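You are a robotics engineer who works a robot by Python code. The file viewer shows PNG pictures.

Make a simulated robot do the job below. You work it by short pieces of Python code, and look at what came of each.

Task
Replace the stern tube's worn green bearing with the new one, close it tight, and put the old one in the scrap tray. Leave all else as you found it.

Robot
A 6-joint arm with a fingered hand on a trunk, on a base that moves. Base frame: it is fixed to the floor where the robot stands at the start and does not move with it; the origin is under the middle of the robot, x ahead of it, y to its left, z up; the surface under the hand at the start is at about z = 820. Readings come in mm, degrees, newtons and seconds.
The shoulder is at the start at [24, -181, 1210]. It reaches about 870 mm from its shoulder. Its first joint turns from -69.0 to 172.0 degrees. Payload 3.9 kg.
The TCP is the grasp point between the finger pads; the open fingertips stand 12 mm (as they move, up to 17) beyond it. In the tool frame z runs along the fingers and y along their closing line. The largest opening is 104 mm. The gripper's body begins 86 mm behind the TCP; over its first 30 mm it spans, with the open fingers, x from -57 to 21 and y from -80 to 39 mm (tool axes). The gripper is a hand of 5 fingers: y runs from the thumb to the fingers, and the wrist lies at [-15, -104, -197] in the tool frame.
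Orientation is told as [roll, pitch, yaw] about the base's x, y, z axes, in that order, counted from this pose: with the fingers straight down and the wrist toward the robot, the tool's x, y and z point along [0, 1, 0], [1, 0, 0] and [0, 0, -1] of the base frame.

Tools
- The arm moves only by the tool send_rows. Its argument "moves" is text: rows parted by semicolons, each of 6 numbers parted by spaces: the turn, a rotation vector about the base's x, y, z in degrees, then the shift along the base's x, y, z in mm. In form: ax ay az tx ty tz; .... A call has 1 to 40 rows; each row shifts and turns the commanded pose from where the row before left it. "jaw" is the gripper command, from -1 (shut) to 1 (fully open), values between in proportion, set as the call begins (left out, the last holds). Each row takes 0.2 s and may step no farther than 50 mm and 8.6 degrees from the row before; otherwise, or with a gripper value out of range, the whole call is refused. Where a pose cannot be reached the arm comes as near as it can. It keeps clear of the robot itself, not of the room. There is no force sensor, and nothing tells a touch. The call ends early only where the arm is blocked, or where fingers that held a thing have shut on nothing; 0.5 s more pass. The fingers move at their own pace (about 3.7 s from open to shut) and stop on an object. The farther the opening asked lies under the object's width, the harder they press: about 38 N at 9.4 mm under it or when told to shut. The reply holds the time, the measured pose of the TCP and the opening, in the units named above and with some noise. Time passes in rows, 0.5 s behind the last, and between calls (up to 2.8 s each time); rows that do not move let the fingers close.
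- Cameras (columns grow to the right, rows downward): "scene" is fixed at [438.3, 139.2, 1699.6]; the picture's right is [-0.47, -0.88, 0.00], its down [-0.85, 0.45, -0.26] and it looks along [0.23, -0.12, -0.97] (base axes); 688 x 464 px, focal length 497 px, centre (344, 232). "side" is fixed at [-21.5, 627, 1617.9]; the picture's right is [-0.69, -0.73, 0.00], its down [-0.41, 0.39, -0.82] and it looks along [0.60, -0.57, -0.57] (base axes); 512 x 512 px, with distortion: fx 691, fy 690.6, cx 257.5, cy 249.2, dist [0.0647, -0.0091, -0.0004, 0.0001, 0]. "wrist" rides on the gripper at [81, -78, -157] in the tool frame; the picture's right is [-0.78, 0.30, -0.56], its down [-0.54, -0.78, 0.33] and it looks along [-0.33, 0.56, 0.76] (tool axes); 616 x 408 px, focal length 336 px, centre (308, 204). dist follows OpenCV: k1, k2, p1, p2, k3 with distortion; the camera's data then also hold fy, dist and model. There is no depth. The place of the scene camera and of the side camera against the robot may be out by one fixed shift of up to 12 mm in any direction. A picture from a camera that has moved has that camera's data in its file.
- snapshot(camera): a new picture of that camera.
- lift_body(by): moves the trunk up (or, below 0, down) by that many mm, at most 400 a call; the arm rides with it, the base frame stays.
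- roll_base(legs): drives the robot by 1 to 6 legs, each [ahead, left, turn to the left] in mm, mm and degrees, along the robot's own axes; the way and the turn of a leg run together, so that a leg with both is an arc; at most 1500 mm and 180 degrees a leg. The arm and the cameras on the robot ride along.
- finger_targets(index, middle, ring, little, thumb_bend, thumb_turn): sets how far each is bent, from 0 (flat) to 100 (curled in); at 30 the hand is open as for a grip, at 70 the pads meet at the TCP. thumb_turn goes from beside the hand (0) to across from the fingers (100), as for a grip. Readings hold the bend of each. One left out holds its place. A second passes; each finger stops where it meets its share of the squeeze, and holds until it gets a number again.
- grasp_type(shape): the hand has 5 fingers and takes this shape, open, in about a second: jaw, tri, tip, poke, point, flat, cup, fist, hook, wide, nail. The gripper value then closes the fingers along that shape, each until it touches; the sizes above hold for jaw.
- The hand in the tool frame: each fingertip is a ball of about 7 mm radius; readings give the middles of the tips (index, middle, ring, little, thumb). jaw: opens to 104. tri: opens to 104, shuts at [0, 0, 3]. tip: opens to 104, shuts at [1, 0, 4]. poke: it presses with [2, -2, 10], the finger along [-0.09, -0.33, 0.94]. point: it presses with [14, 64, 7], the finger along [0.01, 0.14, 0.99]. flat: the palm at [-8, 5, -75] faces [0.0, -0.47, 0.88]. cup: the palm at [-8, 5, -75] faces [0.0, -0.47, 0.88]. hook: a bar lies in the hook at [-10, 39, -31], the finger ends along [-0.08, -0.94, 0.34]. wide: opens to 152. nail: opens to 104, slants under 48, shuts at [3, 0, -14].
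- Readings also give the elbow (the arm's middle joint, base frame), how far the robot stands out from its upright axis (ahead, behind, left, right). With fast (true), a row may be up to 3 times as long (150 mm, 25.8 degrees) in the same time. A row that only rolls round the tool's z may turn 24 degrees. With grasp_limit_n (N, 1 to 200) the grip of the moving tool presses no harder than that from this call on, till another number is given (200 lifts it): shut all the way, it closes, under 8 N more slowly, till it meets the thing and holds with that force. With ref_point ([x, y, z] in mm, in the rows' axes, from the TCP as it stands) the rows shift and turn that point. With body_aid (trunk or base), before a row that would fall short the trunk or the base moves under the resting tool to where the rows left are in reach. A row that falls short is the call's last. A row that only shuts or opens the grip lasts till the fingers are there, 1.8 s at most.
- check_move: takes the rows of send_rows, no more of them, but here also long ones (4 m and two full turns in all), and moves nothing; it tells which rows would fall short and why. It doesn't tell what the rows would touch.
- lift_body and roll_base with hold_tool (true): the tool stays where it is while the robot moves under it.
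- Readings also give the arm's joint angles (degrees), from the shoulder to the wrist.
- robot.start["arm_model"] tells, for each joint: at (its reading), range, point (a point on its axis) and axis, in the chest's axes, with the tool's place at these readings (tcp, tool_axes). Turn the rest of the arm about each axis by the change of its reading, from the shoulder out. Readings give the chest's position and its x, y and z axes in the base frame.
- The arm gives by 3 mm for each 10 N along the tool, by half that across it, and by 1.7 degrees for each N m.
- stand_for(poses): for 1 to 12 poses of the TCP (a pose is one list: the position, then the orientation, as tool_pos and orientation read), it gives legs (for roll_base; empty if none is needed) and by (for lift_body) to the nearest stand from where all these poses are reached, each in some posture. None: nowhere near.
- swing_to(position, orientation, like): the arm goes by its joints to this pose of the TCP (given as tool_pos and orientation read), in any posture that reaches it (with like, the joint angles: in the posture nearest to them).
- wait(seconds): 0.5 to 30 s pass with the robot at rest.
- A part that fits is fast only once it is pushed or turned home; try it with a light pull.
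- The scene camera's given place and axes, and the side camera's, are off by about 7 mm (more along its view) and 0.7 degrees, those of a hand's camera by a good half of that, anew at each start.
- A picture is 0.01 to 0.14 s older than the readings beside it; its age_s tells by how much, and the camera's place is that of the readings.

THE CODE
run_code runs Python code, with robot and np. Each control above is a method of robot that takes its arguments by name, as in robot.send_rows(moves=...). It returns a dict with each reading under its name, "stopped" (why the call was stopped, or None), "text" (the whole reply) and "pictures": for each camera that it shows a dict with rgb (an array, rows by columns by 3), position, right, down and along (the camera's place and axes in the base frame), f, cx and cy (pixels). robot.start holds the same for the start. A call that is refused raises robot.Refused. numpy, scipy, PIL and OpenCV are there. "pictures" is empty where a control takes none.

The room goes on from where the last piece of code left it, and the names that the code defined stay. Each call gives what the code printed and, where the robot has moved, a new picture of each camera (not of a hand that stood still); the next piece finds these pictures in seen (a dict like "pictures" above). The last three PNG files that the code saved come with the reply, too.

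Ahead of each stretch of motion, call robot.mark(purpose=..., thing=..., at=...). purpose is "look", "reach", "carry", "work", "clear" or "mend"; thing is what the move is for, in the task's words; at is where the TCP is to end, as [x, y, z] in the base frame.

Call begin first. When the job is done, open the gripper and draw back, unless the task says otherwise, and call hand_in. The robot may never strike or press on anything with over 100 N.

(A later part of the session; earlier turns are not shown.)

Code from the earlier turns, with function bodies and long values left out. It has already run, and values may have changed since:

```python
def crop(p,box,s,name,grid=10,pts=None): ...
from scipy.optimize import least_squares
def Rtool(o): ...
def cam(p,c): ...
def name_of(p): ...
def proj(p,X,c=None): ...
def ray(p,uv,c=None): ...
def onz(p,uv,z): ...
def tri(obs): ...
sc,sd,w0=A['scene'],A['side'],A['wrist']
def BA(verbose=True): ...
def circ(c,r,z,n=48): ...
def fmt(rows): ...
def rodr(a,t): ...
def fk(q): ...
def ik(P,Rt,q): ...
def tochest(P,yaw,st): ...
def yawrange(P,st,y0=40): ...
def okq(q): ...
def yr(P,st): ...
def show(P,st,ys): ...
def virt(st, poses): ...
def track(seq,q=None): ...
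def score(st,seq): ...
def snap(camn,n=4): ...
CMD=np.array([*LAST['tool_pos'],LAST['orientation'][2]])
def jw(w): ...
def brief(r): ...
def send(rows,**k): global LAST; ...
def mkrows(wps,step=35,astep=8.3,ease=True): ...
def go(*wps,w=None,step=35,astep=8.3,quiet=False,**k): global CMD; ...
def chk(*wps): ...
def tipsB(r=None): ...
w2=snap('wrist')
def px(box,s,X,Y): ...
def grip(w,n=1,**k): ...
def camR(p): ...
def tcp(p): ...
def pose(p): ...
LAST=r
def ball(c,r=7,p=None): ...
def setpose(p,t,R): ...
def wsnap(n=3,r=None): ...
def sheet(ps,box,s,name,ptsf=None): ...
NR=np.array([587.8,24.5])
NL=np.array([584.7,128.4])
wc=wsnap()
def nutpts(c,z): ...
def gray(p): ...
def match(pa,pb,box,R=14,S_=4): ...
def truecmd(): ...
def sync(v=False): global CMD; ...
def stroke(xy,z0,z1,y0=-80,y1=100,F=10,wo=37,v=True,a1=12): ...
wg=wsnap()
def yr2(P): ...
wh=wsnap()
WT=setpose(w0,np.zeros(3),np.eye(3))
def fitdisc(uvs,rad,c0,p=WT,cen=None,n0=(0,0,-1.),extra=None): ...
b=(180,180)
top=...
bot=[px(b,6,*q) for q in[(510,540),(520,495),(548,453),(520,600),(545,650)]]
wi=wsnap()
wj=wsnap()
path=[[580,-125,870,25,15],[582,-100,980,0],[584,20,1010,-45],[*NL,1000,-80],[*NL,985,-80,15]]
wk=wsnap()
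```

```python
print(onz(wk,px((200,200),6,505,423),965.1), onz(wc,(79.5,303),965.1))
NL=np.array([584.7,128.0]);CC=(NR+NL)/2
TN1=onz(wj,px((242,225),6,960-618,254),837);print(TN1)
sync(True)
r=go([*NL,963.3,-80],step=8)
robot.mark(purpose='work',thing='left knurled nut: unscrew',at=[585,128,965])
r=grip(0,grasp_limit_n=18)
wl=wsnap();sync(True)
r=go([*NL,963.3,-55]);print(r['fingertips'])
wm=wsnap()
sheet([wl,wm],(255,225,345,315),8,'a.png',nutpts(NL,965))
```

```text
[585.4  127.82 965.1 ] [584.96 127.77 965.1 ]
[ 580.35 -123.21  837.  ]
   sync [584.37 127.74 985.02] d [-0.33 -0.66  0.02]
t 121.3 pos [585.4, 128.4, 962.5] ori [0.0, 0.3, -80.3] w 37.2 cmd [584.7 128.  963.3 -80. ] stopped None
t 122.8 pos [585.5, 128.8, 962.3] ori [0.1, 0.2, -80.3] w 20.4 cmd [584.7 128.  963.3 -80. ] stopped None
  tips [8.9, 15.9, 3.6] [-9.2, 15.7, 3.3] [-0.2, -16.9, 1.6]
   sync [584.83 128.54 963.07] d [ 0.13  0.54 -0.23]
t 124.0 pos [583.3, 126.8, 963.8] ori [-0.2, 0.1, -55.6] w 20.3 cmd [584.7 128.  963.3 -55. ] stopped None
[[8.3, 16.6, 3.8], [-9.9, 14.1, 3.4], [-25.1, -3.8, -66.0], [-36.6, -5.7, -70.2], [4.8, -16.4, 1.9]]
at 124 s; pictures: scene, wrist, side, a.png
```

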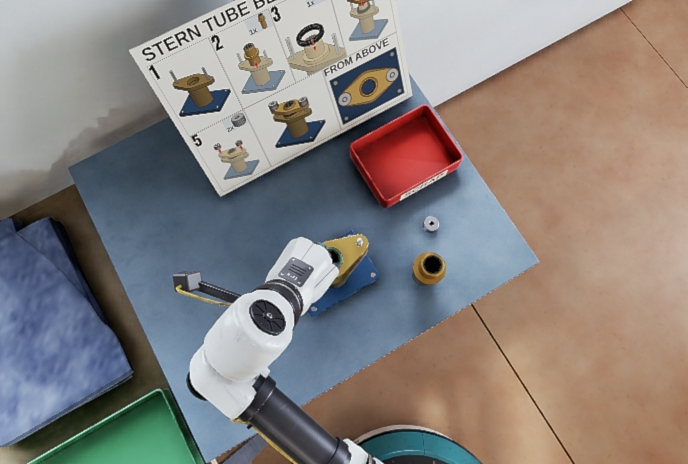

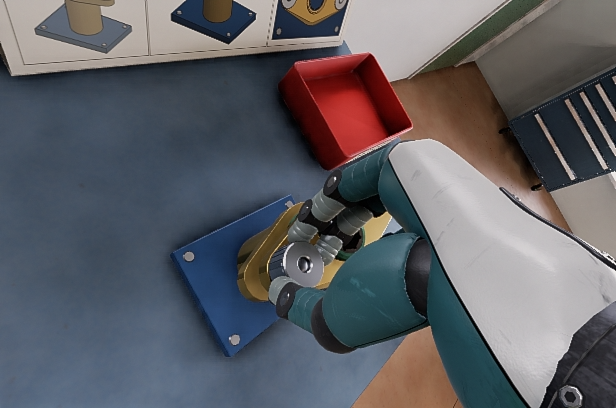

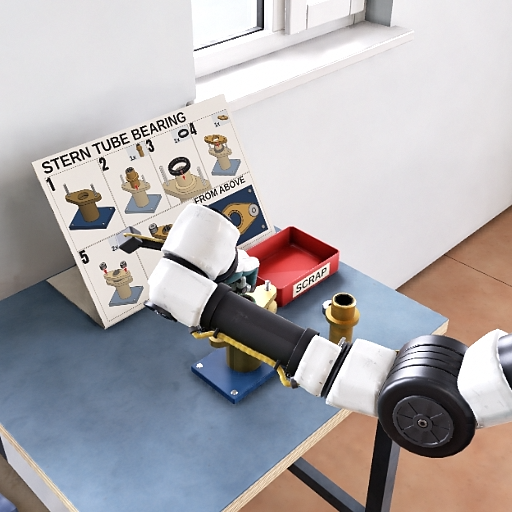

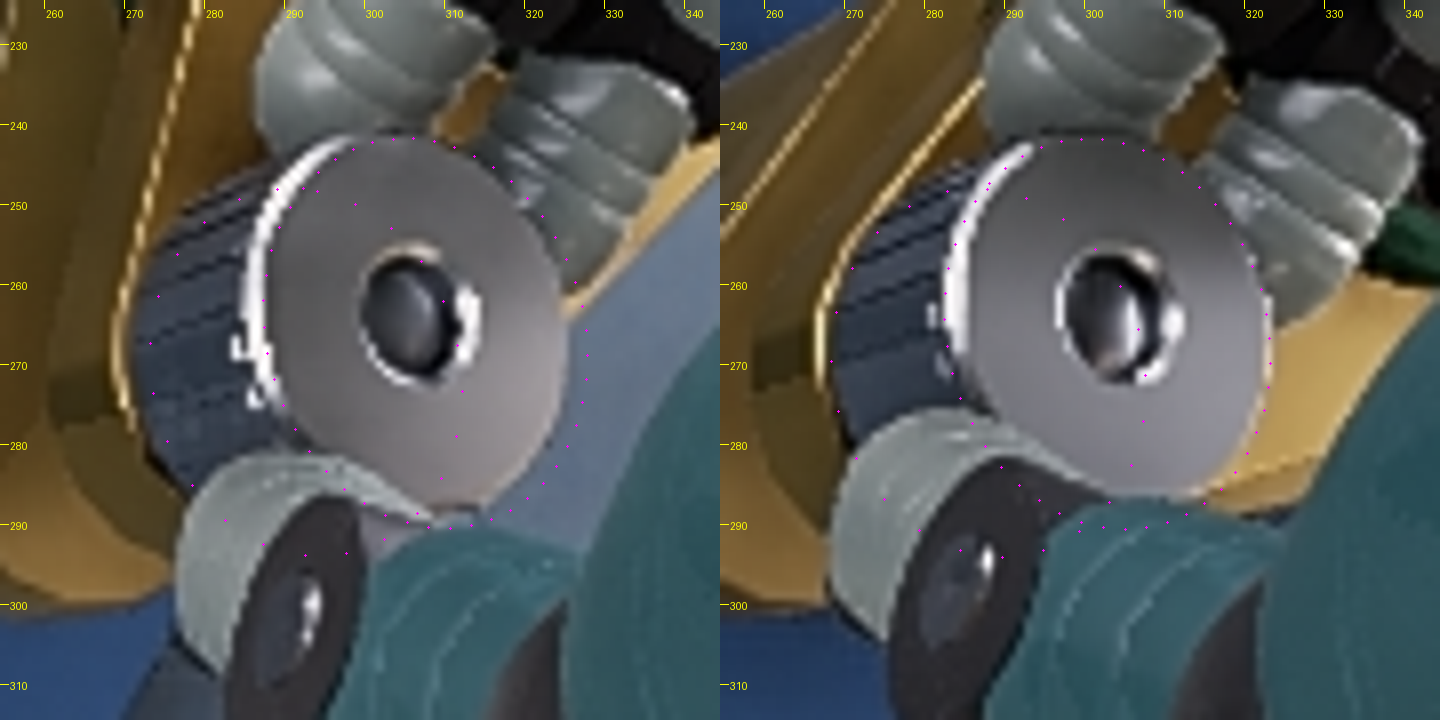

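```python
def tp(): f=LAST['fingertips'];print('  tips',f[0],f[1],f[4])
r=go([*NL,963.4,-33]);tp()
wn=wsnap()
sheet([wl,wm,wn],(255,225,345,315),5.5,'a.png',nutpts(NL,965))
```

```text
t 125.1 pos [584.9, 130.3, 964.8] ori [0.4, 0.1, -33.1] w 18.7 cmd [584.7 128.  963.4 -33. ] stopped None
  tips [9.0, 14.6, 2.5] [-9.4, 16.3, 3.9] [-6.4, -16.4, 1.8]
at 125 s; pictures: scene, wrist, side, a.png
```

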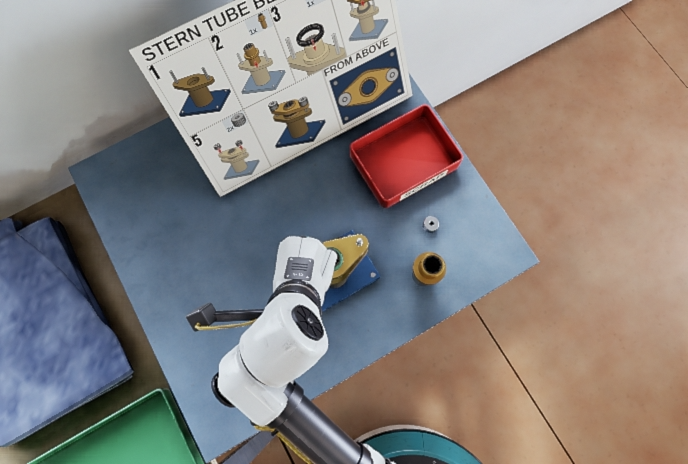

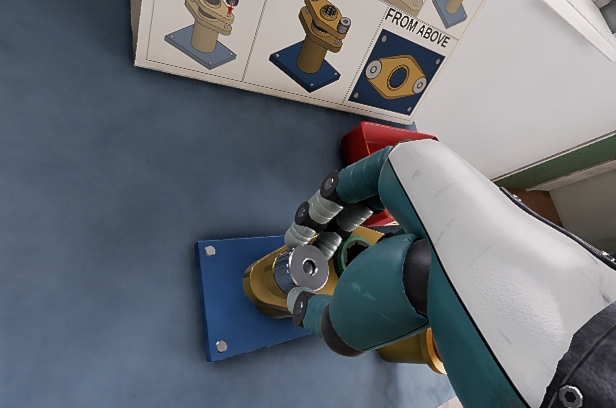

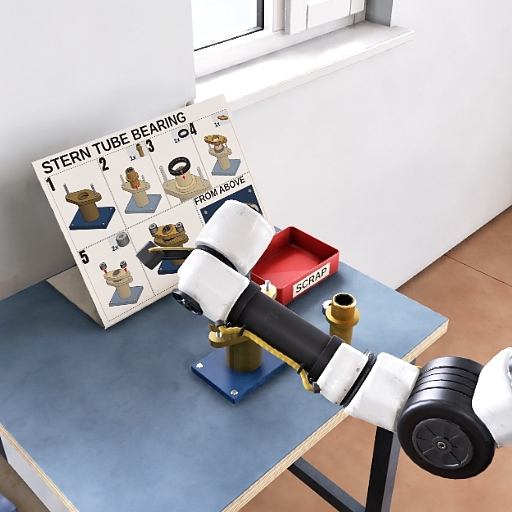

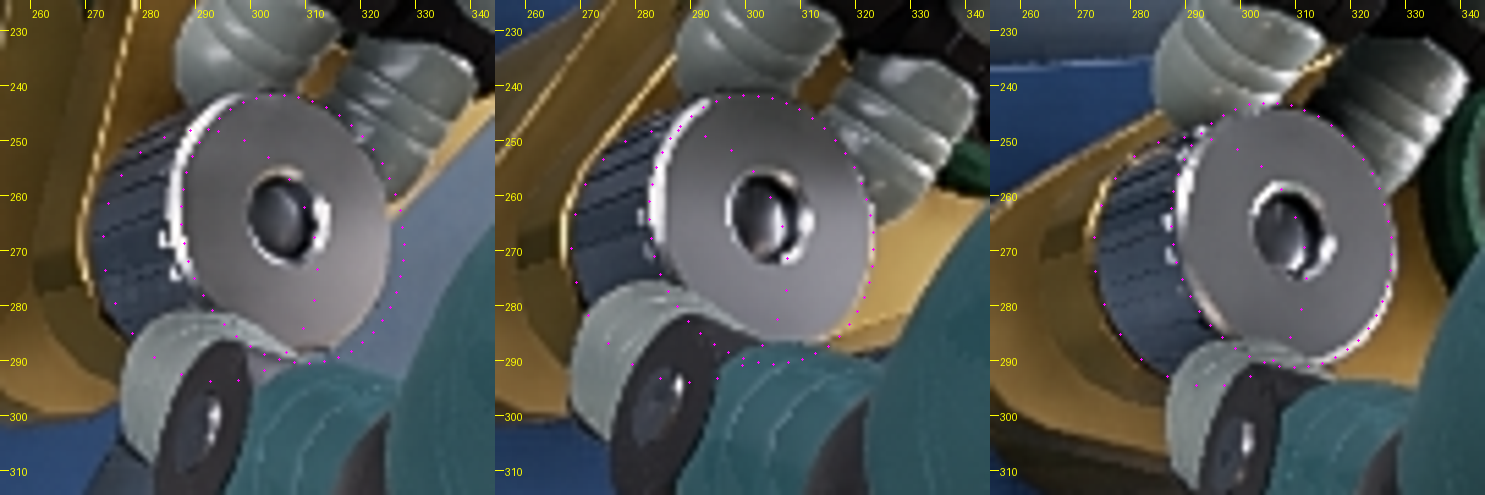

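```python
r=go([*NL,963.4,-17],w=0,grasp_limit_n=8);tp()
assert abs(r['fingertips'][4][0])<7
sync(True)
r=go([*NL,963.5,-9],[*NL,963.9,100]);tp()
wo_=wsnap();sync(True)
sheet([wn,wo_],(255,225,345,315),7,'a.png',nutpts(NL,965))
```

```text
t 126.1 pos [584.3, 128.5, 963.9] ori [0.1, -0.2, -17.3] w 20.6 cmd [584.7 128.  963.4 -17. ] stopped None
  tips [8.8, 16.5, 3.0] [-8.7, 16.6, 3.9] [-1.0, -19.1, 2.7]
   sync [584.24 127.95 963.63] d [-0.46 -0.05  0.23]
t 129.6 pos [586.0, 127.7, 964.8] ori [0.0, -0.3, 99.7] w 20.7 cmd [584.7 128.  963.9 100. ] stopped None
  tips [8.1, 17.9, 3.7] [-8.7, 16.6, 3.9] [1.2, -17.9, 3.3]
   sync [585.19 127.35 963.59] d [ 0.49 -0.65 -0.31]
at 130 s; pictures: scene, wrist, side, a.png
```

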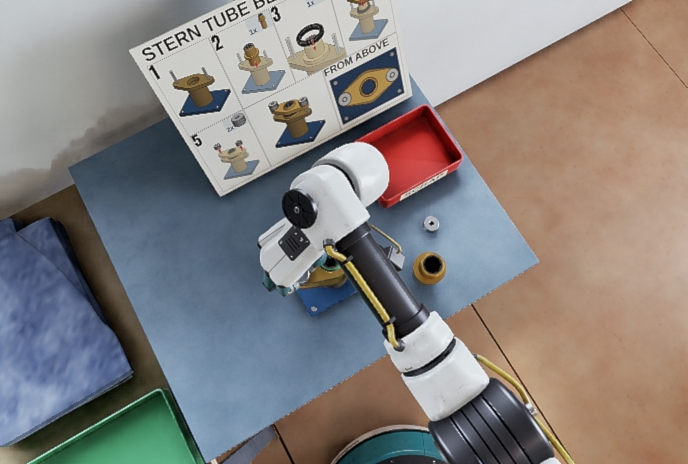

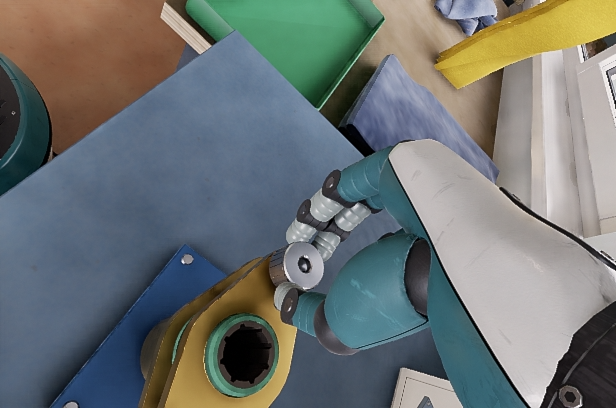

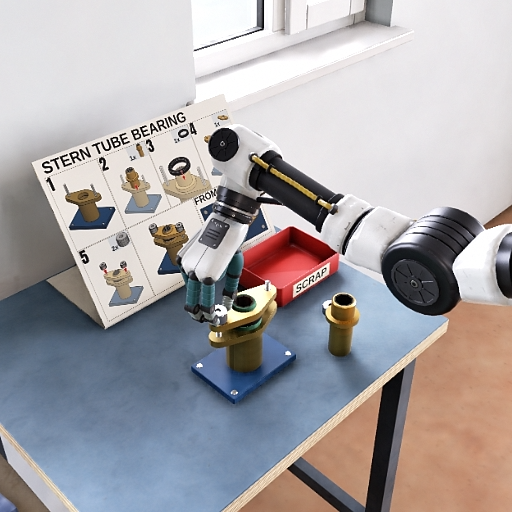

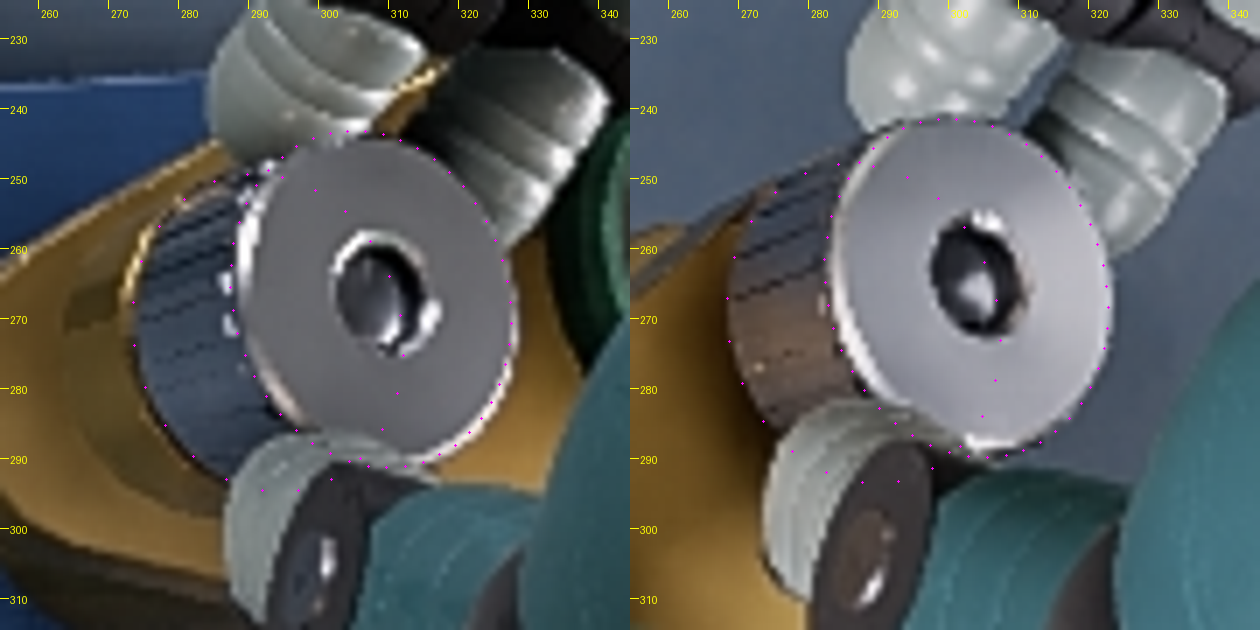

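```python
def stroke(xy,z0,z1,y0=-80,y1=100,F=9,wo=37,a1=12):
    grip(wo);sync()
    d=np.array([*xy,z0])-CMD[:3]
    go([*xy,z0,y0],astep=18 if np.linalg.norm(d)<4 else 8.3)
    r=grip(0,grasp_limit_n=F); assert r['grip_width']>16
    sync()
    r=go([*xy,z1,y1],astep=a1); tp(); assert r['grip_width']>16
    return wsnap()
ztop=965.6;WL=[wo_]
for k in range(6):
    z0=max(963.6,ztop-4)
    p=stroke(NL,z0,z0+(0.6 if k<5 else 3));WL.append(p);ztop+=.63
    a,b_=match(wo_,p,(282,245,320,280)),match(wo_,p,(205,312,275,385))
    print('== rise',round((a[0]-b_[0])@[.93,-.37]/1.08,2),a[1],b_[1])
    assert abs(LAST['fingertips'][4][0])<4
sheet(WL[-3:],(242,225,345,315),5,'a.png',nutpts(NL,ztop))
```

```text
t 131.1 pos [585.2, 128.6, 964.6] ori [0.1, -0.2, 99.7] w 37.6 cmd [585.19 127.35 963.59 100.  ] stopped None
  tips [8.3, 25.9, 4.0] [-9.5, 25.9, 3.5] [1.4, -27.4, 3.1]
t 134.3 pos [585.4, 128.5, 962.5] ori [0.0, 0.0, -80.4] w 37.2 cmd [584.7 128.  963.6 -80. ] stopped None
t 135.9 pos [585.2, 128.3, 962.7] ori [0.1, 0.0, -80.4] w 18.0 cmd [584.7 128.  963.6 -80. ] stopped None
  tips [8.8, 15.9, 5.4] [-7.6, 16.8, 4.0] [0.3, -19.3, 3.4]
t 139.4 pos [585.9, 127.8, 963.7] ori [0.4, -0.4, 99.7] w 18.3 cmd [584.7 128.  964.2 100. ] stopped None
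  tips [8.0, 15.8, 4.2] [-8.5, 15.8, 3.3] [1.8, -18.9, 3.2]
== rise 0.77 0.91 0.99
t 141.6 pos [586.3, 127.9, 964.0] ori [0.0, -0.1, 99.8] w 37.9 cmd [584.7 128.  964.2 100. ] stopped None
  tips [8.3, 26.2, 4.0] [-8.6, 25.7, 4.2] [0.4, -27.6, 3.2]
t 144.1 pos [583.4, 129.0, 962.1] ori [-0.1, -0.2, -80.4] w 37.9 cmd [584.7 128.  963.6 -80. ] stopped None
t 146.0 pos [582.9, 128.8, 962.3] ori [-0.1, -0.1, -80.0] w 20.8 cmd [584.7 128.  963.6 -80. ] stopped None
  tips [7.7, 18.2, 5.0] [-9.0, 16.8, 4.0] [-0.3, -17.0, 3.1]
t 149.5 pos [585.3, 126.5, 964.7] ori [0.1, -0.3, 100.2] w 19.1 cmd [584.7 128.  964.2 100. ] stopped None
  tips [8.4, 18.0, 4.3] [-9.1, 16.5, 3.6] [-0.3, -17.0, 3.1]
== rise 1.08 0.88 0.99
t 150.9 pos [585.4, 128.5, 963.5] ori [0.3, -0.3, 99.8] w 37.7 cmd [584.7 128.  964.2 100. ] stopped None
  tips [8.5, 25.0, 4.2] [-9.5, 25.5, 3.9] [0.6, -26.6, 3.2]
t 154.4 pos [585.1, 126.9, 964.6] ori [-0.1, 0.0, -80.3] w 36.4 cmd [584.7 128.  963.6 -80. ] stopped None
t 156.7 pos [585.6, 129.1, 964.7] ori [-0.1, 0.0, -80.3] w 18.2 cmd [584.7 128.  963.6 -80. ] stopped None
  tips [8.4, 15.4, 4.1] [-9.8, 16.7, 4.9] [0.7, -18.0, 3.6]
t 160.2 pos [585.1, 128.7, 964.9] ori [0.3, -0.2, 100.3] w 19.4 cmd [584.7 128.  964.2 100. ] stopped None
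  tips [8.4, 15.4, 4.1] [-8.7, 15.0, 3.7] [0.7, -18.0, 3.6]
== rise 1.89 0.87 0.99
t 161.6 pos [585.5, 127.8, 964.3] ori [0.3, 0.0, 99.9] w 36.6 cmd [584.7 128.  964.2 100. ] stopped None
  tips [8.7, 26.6, 4.4] [-10.0, 26.2, 4.3] [-0.6, -25.9, 2.6]
t 164.2 pos [585.1, 127.9, 964.1] ori [0.1, 0.2, -80.3] w 36.6 cmd [584.7 128.  963.6 -80. ] stopped None
t 165.8 pos [585.0, 128.3, 964.0] ori [0.0, 0.0, -80.0] w 19.3 cmd [584.7 128.  963.6 -80. ] stopped None
  tips [9.1, 14.5, 3.6] [-9.1, 16.9, 3.6] [-0.5, -18.6, 2.7]
t 169.2 pos [584.7, 128.3, 963.8] ori [0.3, -0.2, 100.1] w 19.4 cmd [584.7 128.  964.2 100. ] stopped None
  tips [9.1, 14.5, 3.6] [-7.4, 15.6, 3.4] [-0.5, -18.6, 2.7]
== rise 2.58 0.87 0.99
t 170.6 pos [585.4, 129.2, 964.0] ori [0.4, -0.1, 99.8] w 37.0 cmd [584.7 128.  964.2 100. ] stopped None
  tips [9.2, 26.1, 3.2] [-7.8, 26.5, 4.5] [-0.2, -26.2, 3.0]
t 173.2 pos [583.9, 127.3, 963.2] ori [0.0, 0.1, -80.5] w 36.8 cmd [584.7  128.   964.12 -80.  ] stopped None
t 174.8 pos [584.1, 127.2, 963.3] ori [0.1, 0.2, -80.1] w 21.4 cmd [584.7  128.   964.12 -80.  ] stopped None
  tips [8.7, 16.0, 4.6] [-8.8, 15.2, 3.7] [0.4, -19.6, 3.6]
t 178.3 pos [585.6, 128.4, 965.0] ori [0.1, -0.3, 100.1] w 20.7 cmd [584.7  128.   964.72 100.  ] stopped None
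  tips [8.7, 16.0, 4.6] [-9.6, 15.6, 4.3] [0.4, -18.6, 4.0]
== rise 2.93 0.87 0.99
t 179.7 pos [585.1, 128.3, 965.3] ori [0.1, -0.2, 100.0] w 36.3 cmd [584.7  128.   964.72 100.  ] stopped None
  tips [9.8, 26.7, 4.4] [-9.2, 25.5, 3.7] [-0.6, -27.1, 3.8]
t 182.4 pos [583.4, 126.6, 965.7] ori [-0.1, 0.0, -80.3] w 36.3 cmd [584.7  128.   964.75 -80.  ] stopped None
t 184.0 pos [583.2, 126.8, 965.9] ori [-0.1, 0.0, -80.0] w 18.6 cmd [584.7  128.   964.75 -80.  ] stopped None
  tips [9.7, 16.5, 5.7] [-9.1, 15.8, 4.6] [-0.8, -18.3, 2.5]
t 187.6 pos [584.4, 128.2, 965.9] ori [0.1, -0.2, 99.8] w 17.8 cmd [584.7  128.   967.75 100.  ] stopped None
  tips [9.7, 16.5, 5.7] [-9.3, 14.7, 4.2] [-0.8, -18.3, 2.5]
== rise 2.84 0.88 0.98
at 188 s; pictures: scene, wrist, side, a.png
```

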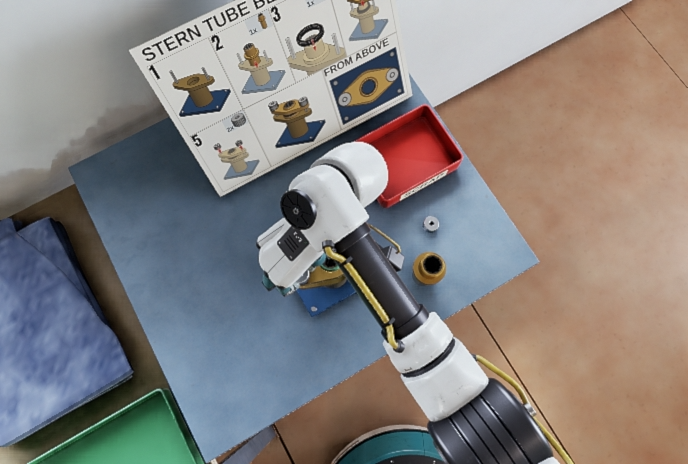

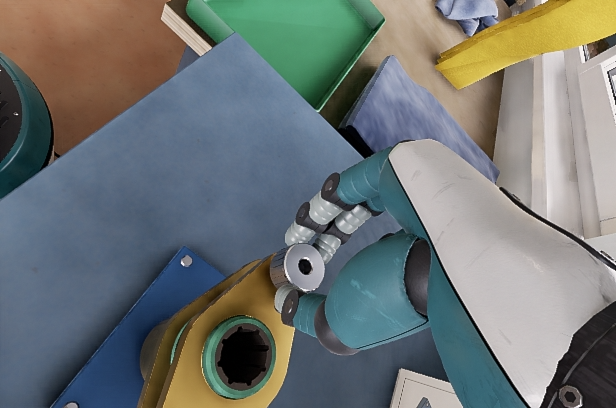

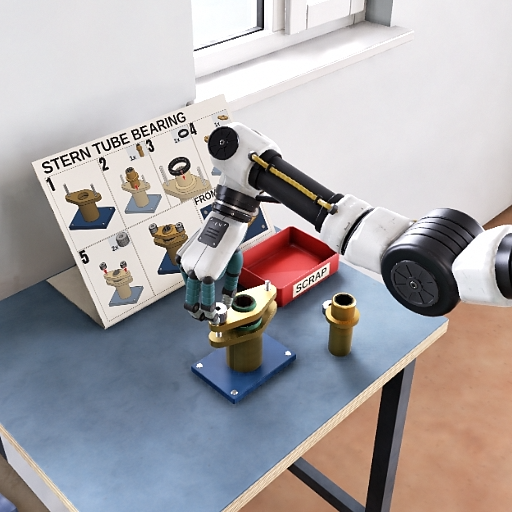

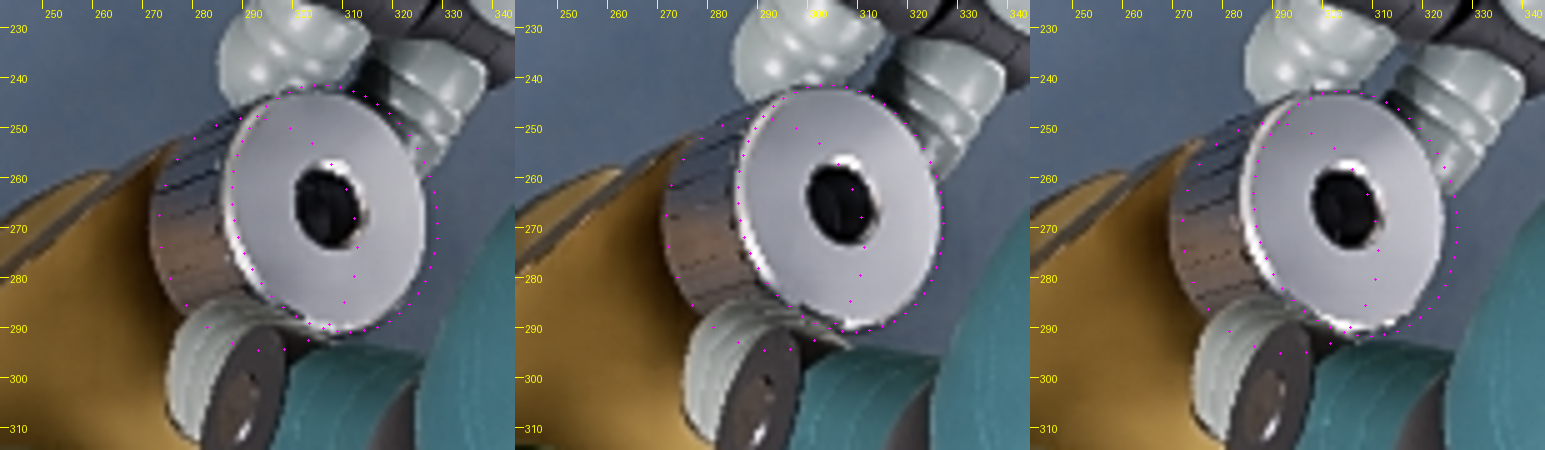

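```python
sync(True)
r=go([*NL,970.5,100],step=1.5);tp()
p=wsnap();WL.append(p)
a,b_=match(wo_,p,(282,245,320,280)),match(wo_,p,(205,312,275,385))
print('== rise',round((a[0]-b_[0])@[.93,-.37]/1.08,2),a,b_)
sheet(WL[-2:],(242,225,345,315),6,'a.png',nutpts(NL,ztop))
```

```text
sync [584.48 127.48 968.37] d [-0.22 -0.52  0.62]
t 188.5 pos [585.4, 128.2, 967.5] ori [0.3, -0.2, 99.7] w 17.6 cmd [584.7 128.  970.5 100. ] stopped None
  tips [10.1, 16.0, 4.6] [-8.8, 15.8, 4.2] [-0.8, -18.3, 2.5]
== rise 2.54 (array([-1.,  1.]), 0.88) (array([-3.75,  1.5 ]), 0.97)
at 189 s; pictures: scene, wrist, side, a.png
```

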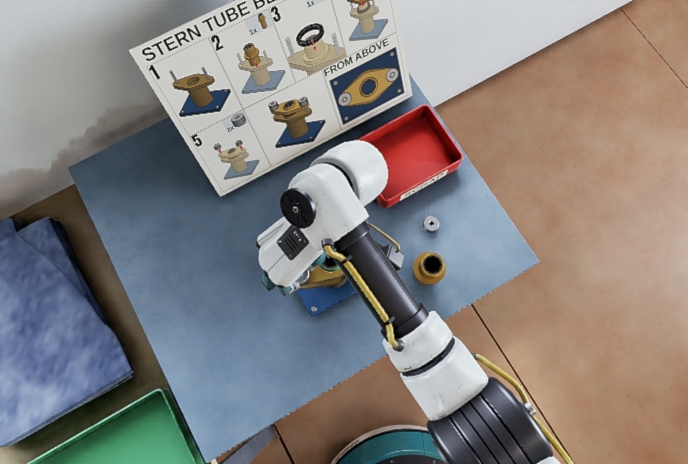

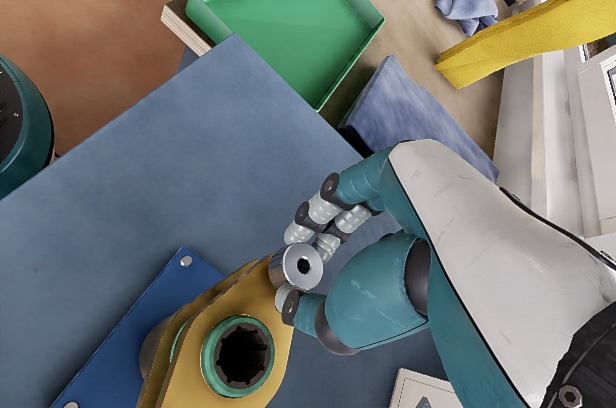

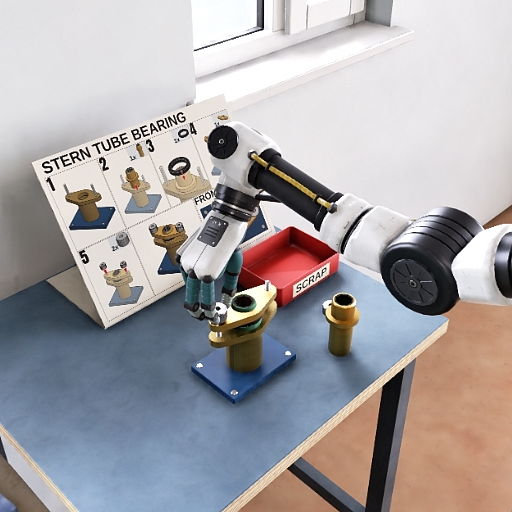

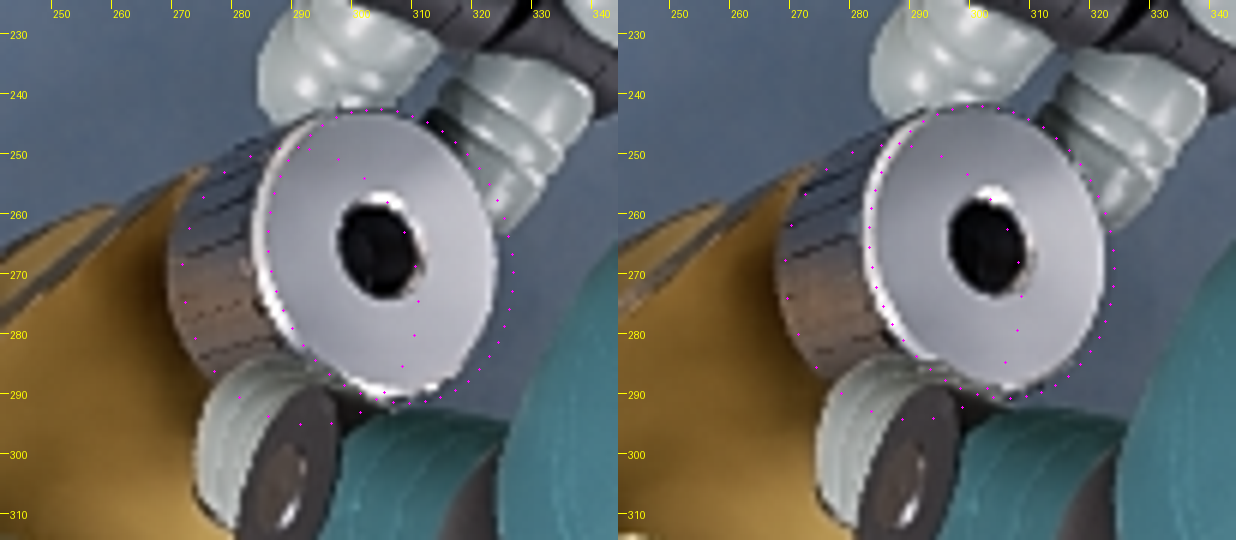

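```python
p=stroke(NL,964.6,968.5);WL.append(p)
def riseL(p):
    a,b_=match(wo_,p,(282,245,320,280)),match(wo_,p,(205,312,275,385))
    print('== rise',round((a[0]-b_[0])@[.93,-.37]/1.08,2),a,b_)
riseL(p)
sheet(WL[-2:],(242,225,345,315),6,'a.png',nutpts(NL,ztop))
```

```text
t 190.1 pos [586.2, 127.5, 970.6] ori [0.2, -0.2, 99.7] w 36.8 cmd [584.7 128.  970.5 100. ] stopped None
  tips [9.1, 25.8, 3.9] [-9.0, 25.9, 4.1] [-0.5, -26.3, 2.8]
t 194.9 pos [584.4, 128.3, 963.5] ori [0.1, 0.1, -80.1] w 36.8 cmd [584.7 128.  964.6 -80. ] stopped None
t 196.5 pos [584.5, 128.4, 964.0] ori [0.1, 0.3, -79.8] w 20.3 cmd [584.7 128.  964.6 -80. ] stopped None
  tips [8.4, 16.2, 3.9] [-9.5, 17.2, 3.5] [0.0, -18.9, 3.4]
t 200.0 pos [586.0, 127.1, 966.0] ori [0.3, -0.2, 99.8] w 18.4 cmd [584.7 128.  968.5 100. ] stopped None
  tips [8.7, 16.6, 2.8] [-8.7, 15.9, 3.4] [1.9, -19.7, 3.3]
== rise 3.96 (array([1.  , 0.25]), 0.87) (array([-3.  ,  1.75]), 0.99)
at 200 s; pictures: scene, wrist, side, a.png
```

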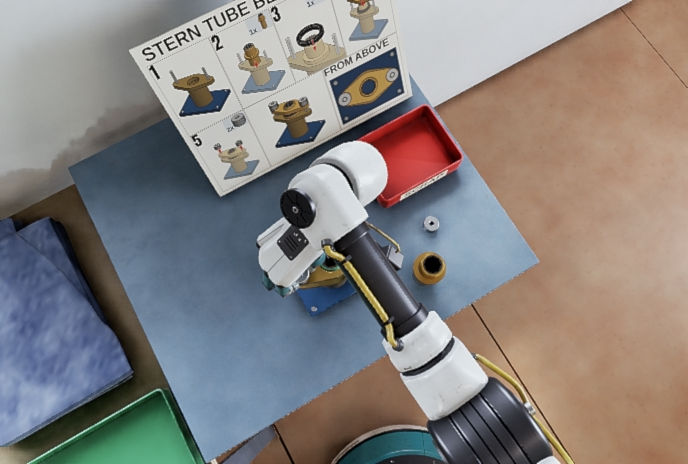

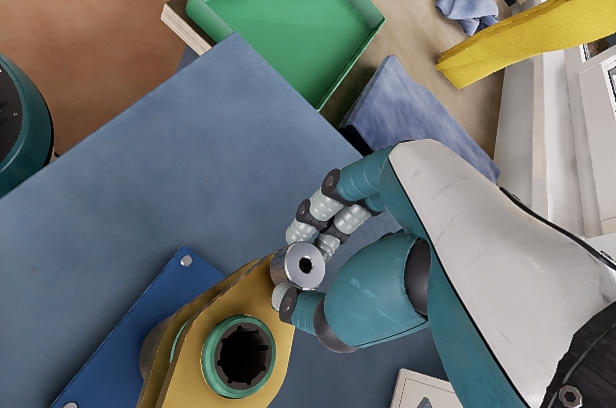

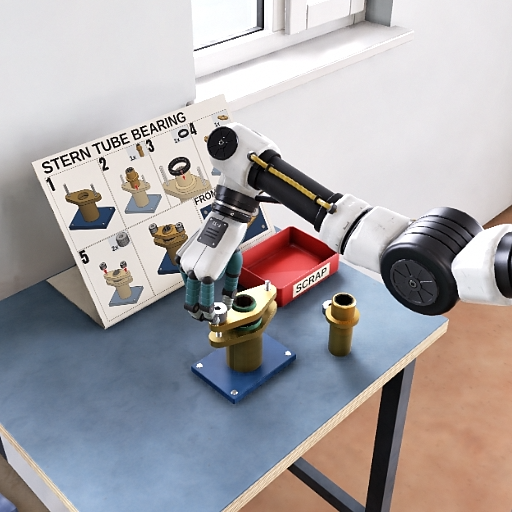

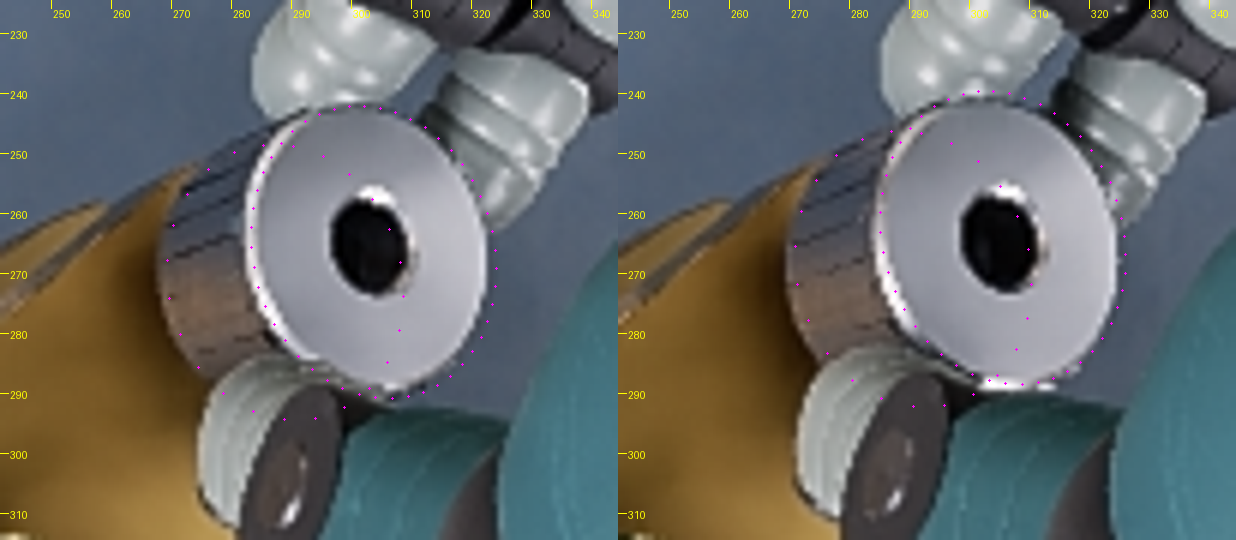

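```python
p=stroke(NL,965.0,969.5);WL.append(p)
riseL(p)
sheet(WL[-2:],(242,225,345,315),6,'a.png',nutpts(NL,ztop))
```

```text
t 201.4 pos [586.5, 130.0, 968.5] ori [0.1, -0.2, 99.7] w 38.2 cmd [584.7 128.  968.5 100. ] stopped None
  tips [9.0, 24.8, 3.9] [-9.3, 25.3, 2.9] [0.8, -26.9, 3.0]
t 204.0 pos [586.0, 128.4, 965.7] ori [0.1, 0.0, -80.3] w 38.2 cmd [584.7 128.  965.  -80. ] stopped None
t 205.8 pos [584.8, 127.9, 966.4] ori [0.1, 0.1, -80.0] w 19.9 cmd [584.7 128.  965.  -80. ] stopped None
  tips [8.3, 15.5, 3.8] [-7.8, 16.8, 3.0] [-0.1, -17.7, 3.1]
t 209.3 pos [585.5, 127.5, 969.4] ori [0.2, -0.4, 100.0] w 19.9 cmd [584.7 128.  969.5 100. ] stopped None
  tips [9.1, 15.8, 3.7] [-7.8, 16.8, 3.0] [0.1, -19.0, 3.2]
== rise 7.96 (array([4.5, 0.5]), 0.81) (array([-4.25,  1.75]), 0.97)
at 209 s; pictures: scene, wrist, side, a.png
```

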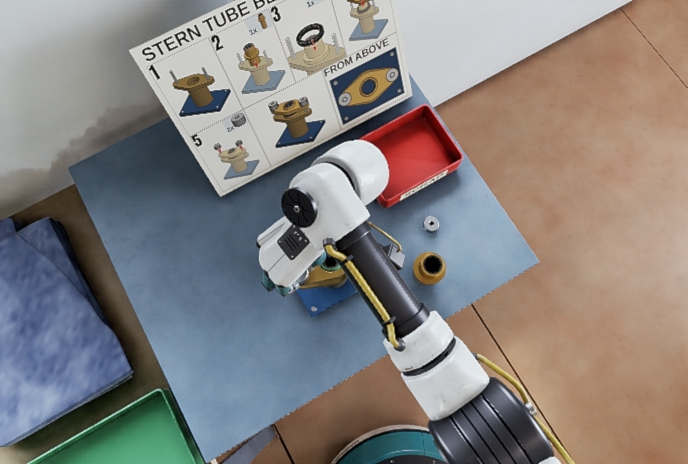

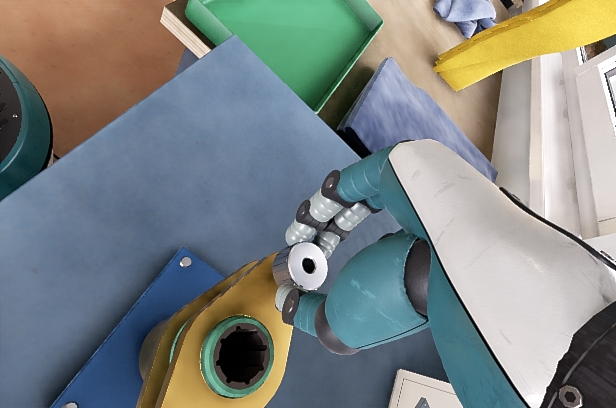

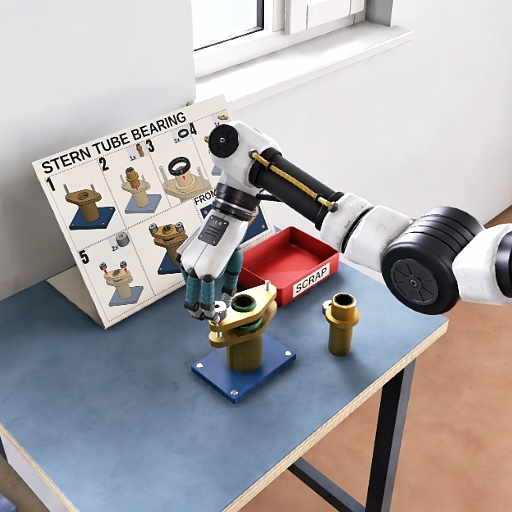

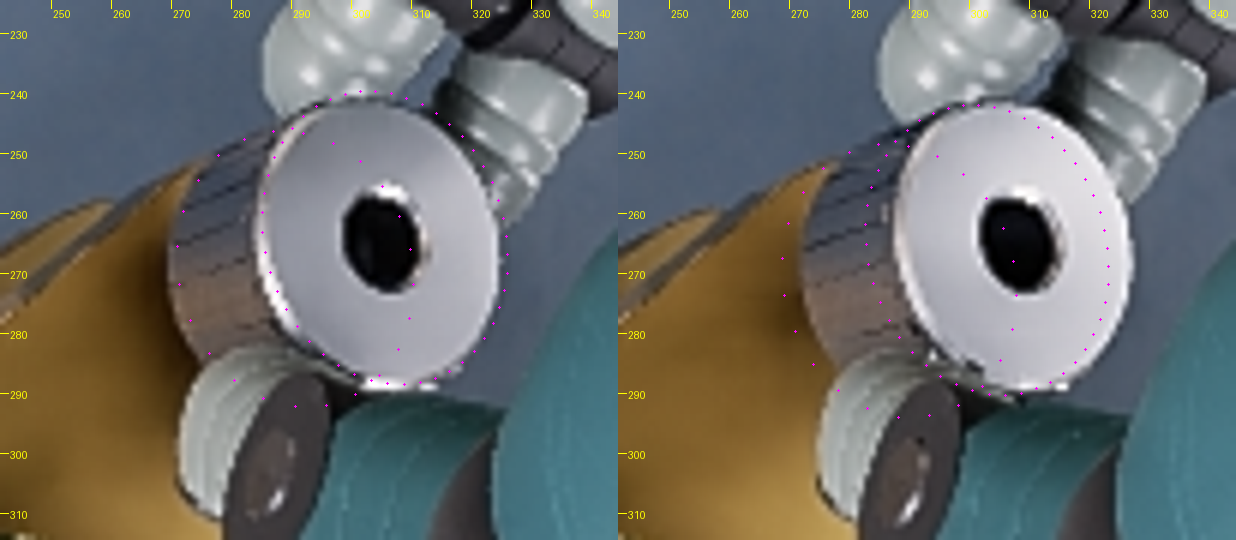

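```python
robot.mark(purpose='carry',thing='left knurled nut',at=[480,215,836])
sync(True)
r=go([CMD[0]-1.3,CMD[1]+.4,970.5,100],[CMD[0]-1.3,CMD[1]+.4,975,100],step=1.5);tp()
p=wsnap();WL.append(p);print(match(WL[-2],p,(288,245,324,280)))
sheet(WL[-2:],(242,225,345,315),6,'a.png',nutpts(NL,979))
```

```text
sync [584.92 128.61 969.5 ] d [ 0.22  0.61 -0.  ]
t 210.7 pos [584.2, 127.9, 974.7] ori [0.2, -0.2, 99.6] w 19.9 cmd [583.62 129.01 975.   100.  ] stopped None
  tips [9.1, 15.8, 3.7] [-7.8, 16.8, 3.0] [0.6, -18.7, 2.3]
(array([0.5, 0. ]), 0.97)
at 211 s; pictures: scene, wrist, side, a.png
```

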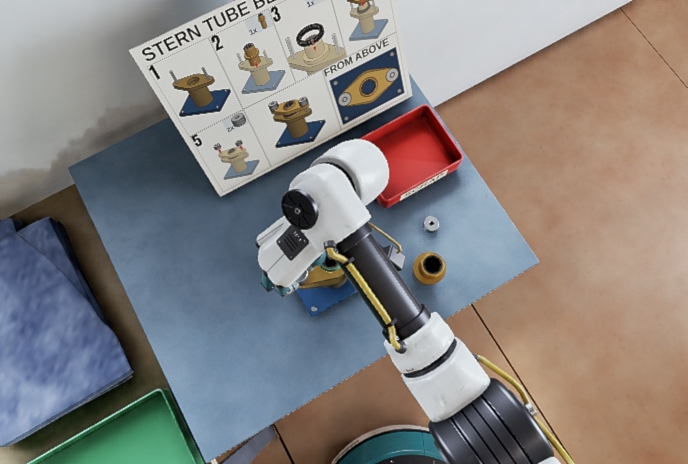

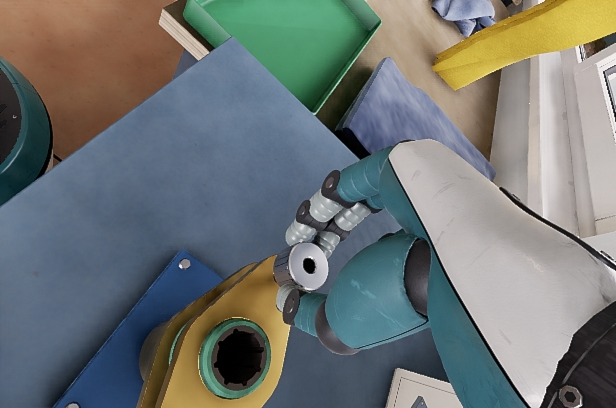

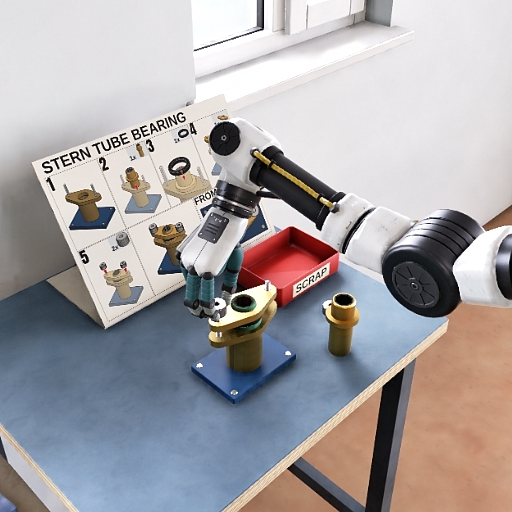

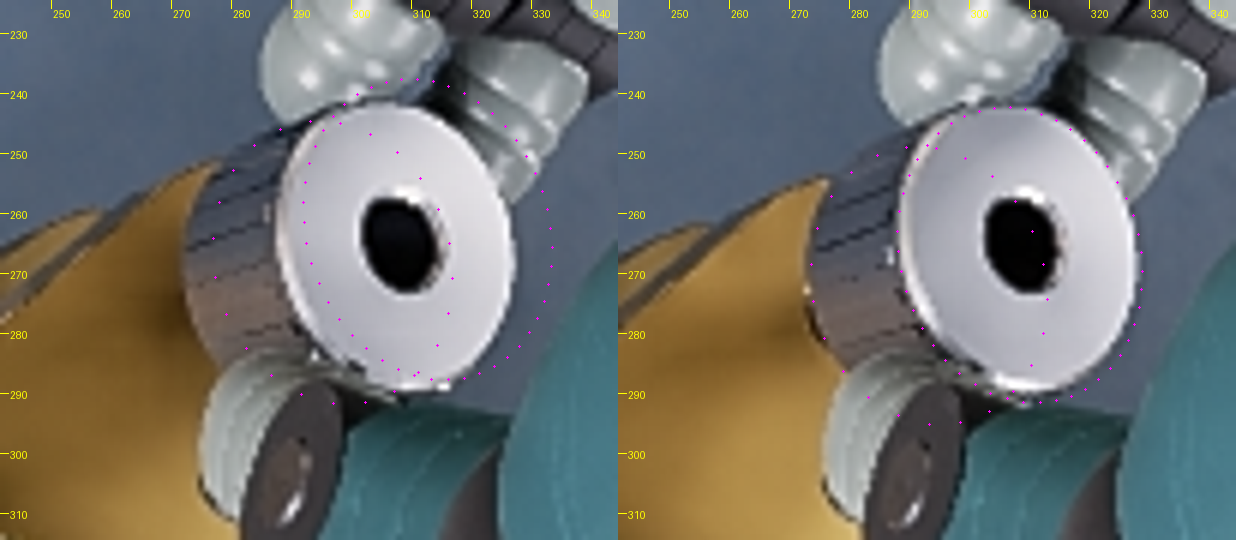

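```python
robot.mark(purpose='carry',thing='left knurled nut',at=[490,230,835])
x,y=CMD[:2]
path=[[x,y,981,100,2],[x,y,995,100,7],[520,195,990,72],[492,228,930,60],[490,230,850,60,28],[490,230,835.5,60,5]]
chk(*path)
r=go(*path);tp()
p=wsnap()
r=grip(37)
wp=wsnap()
sheet([p,wp],(242,225,345,315),6,'a.png',nutpts([490,230],837))
```

```text
every row is in reach
t 214.6 pos [489.6, 228.8, 836.4] ori [0.2, 0.0, 59.6] w 20.5 cmd [490.  230.  835.5  60. ] stopped None
  tips [9.1, 15.8, 3.7] [-9.0, 17.8, 2.7] [0.6, -18.7, 2.3]
t 216.0 pos [490.4, 230.4, 836.4] ori [0.2, -0.1, 59.6] w 36.7 cmd [490.  230.  835.5  60. ] stopped None
  tips [8.6, 25.7, 3.8] [-9.2, 25.7, 3.8] [-0.3, -26.7, 2.4]
at 216 s; pictures: scene, wrist, side, a.png
```

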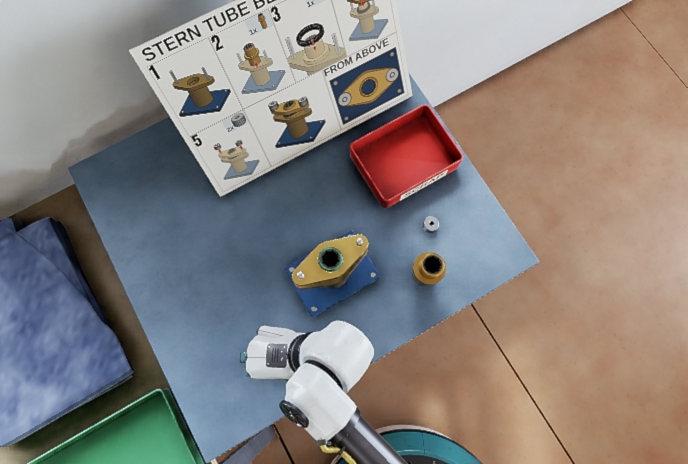

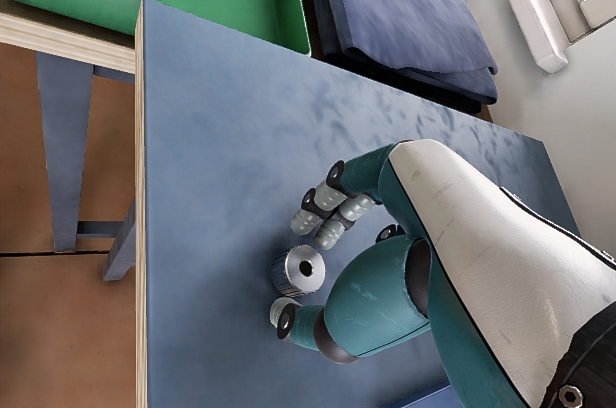

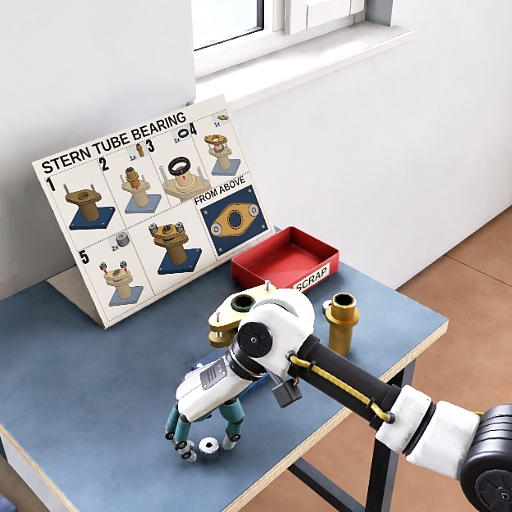

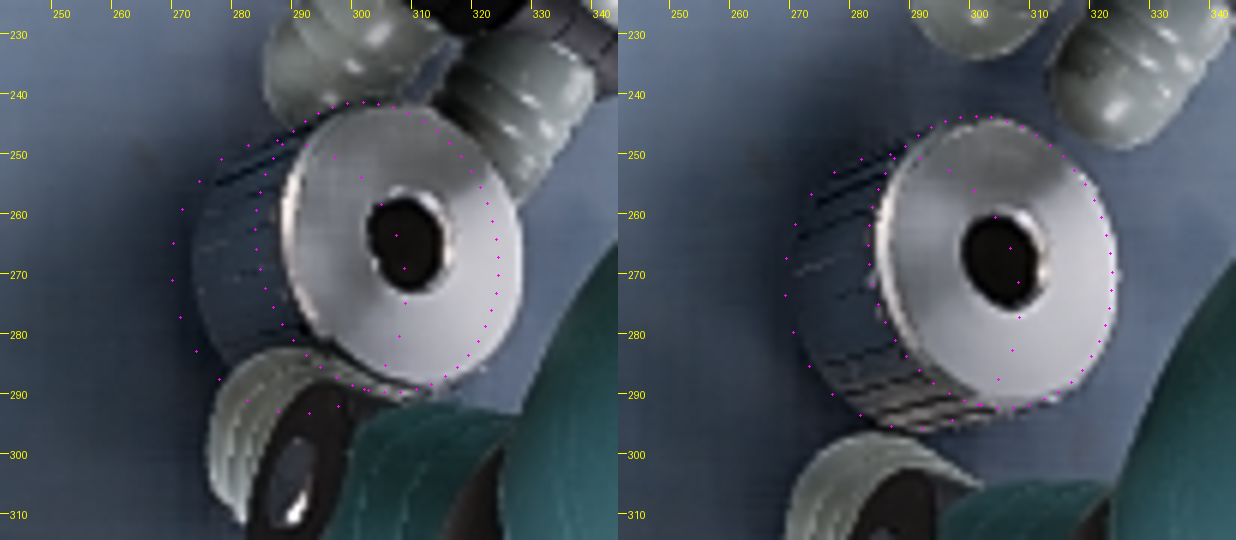

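```python
TN2=onz(wp,px((242,225),6,1003-618,260),837);print(TN2)
ang=np.degrees(np.arctan2(-(NL-NR)[0],(NL-NR)[1]));print('axis',ang,np.linalg.norm(NL-NR),CC)
for q in[(410,79),(340,84),(480,88),(260,780),(330,776),(0,143),(995,256)]: print(onz(w2,px((20,230),7,*q),949)[:2]-CC)
print('hole',[np.linalg.norm(onz(w2,px((20,230),7,*q),949)[:2]-CC) for q in[(78,440),(120,575),(300,651),(636,380),(400,184)]])
robot.mark(purpose='reach',thing='flange of the stern tube',at=[*CC,947])
sync(True)
r=go([490,230,865,60],step=15)
path=[[495,215,960,48],[545,130,1005,18],[*CC,1000,ang],[*CC,980,ang,12]]
chk(*path,[*CC,947,ang],[*CC,995,ang],[470,100,990,ang],[470,100,834,ang])
r=go(*path,w=80);tp()
wq=wsnap()
def outline(c,a,z,R=31,r=13.5,L=52):
    from scipy.spatial import ConvexHull
    d=np.array([-np.sin(np.radians(a)),np.cos(np.radians(a))])
    P=np.vstack([circ(c,R,z,72),circ(c[:2]+L*d,r,z,36),circ(c[:2]-L*d,r,z,36)])
    return np.vstack([P[ConvexHull(P[:,:2]).vertices],circ(c[:2]+L*d,5,z,16),circ(c[:2]-L*d,5,z,16),circ(c,19.7,z)])
crop(wq,(130,130,400,380),4.5,'a.png',pts=proj(wq,np.vstack([outline(CC,ang,949),tipsB()])))
```

```text
[490.92 229.88 837.  ]
axis 1.7155925744803762 103.5464147134028 [586.25  76.25]
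[29.1   1.52]
[28.13  6.52]
[28.82 -3.84]
[-28.99   2.11]
[-28.93  -2.52]
[20.91 28.36]
[ 16.34 -49.  ]
hole [np.float64(18.932107496700677), np.float64(19.232694515098142), np.float64(19.249437150866203), np.float64(20.064419075117765), np.float64(19.6728003976763)]
   sync [489.59 230.02 835.52] d [-0.41  0.02  0.02]
t 216.9 pos [489.6, 230.9, 864.8] ori [0.2, -0.1, 59.6] w 36.7 cmd [490. 230. 865.  60.] stopped None
every row is in reach
t 219.6 pos [587.0, 76.2, 977.4] ori [0.3, -0.2, 1.4] w 80.5 cmd [586.25  76.25 980.     1.72] stopped None
  tips [7.6, 46.2, 4.3] [-9.0, 47.2, 3.3] [-0.5, -48.2, 2.4]
at 220 s; pictures: scene, wrist, side, a.png
```

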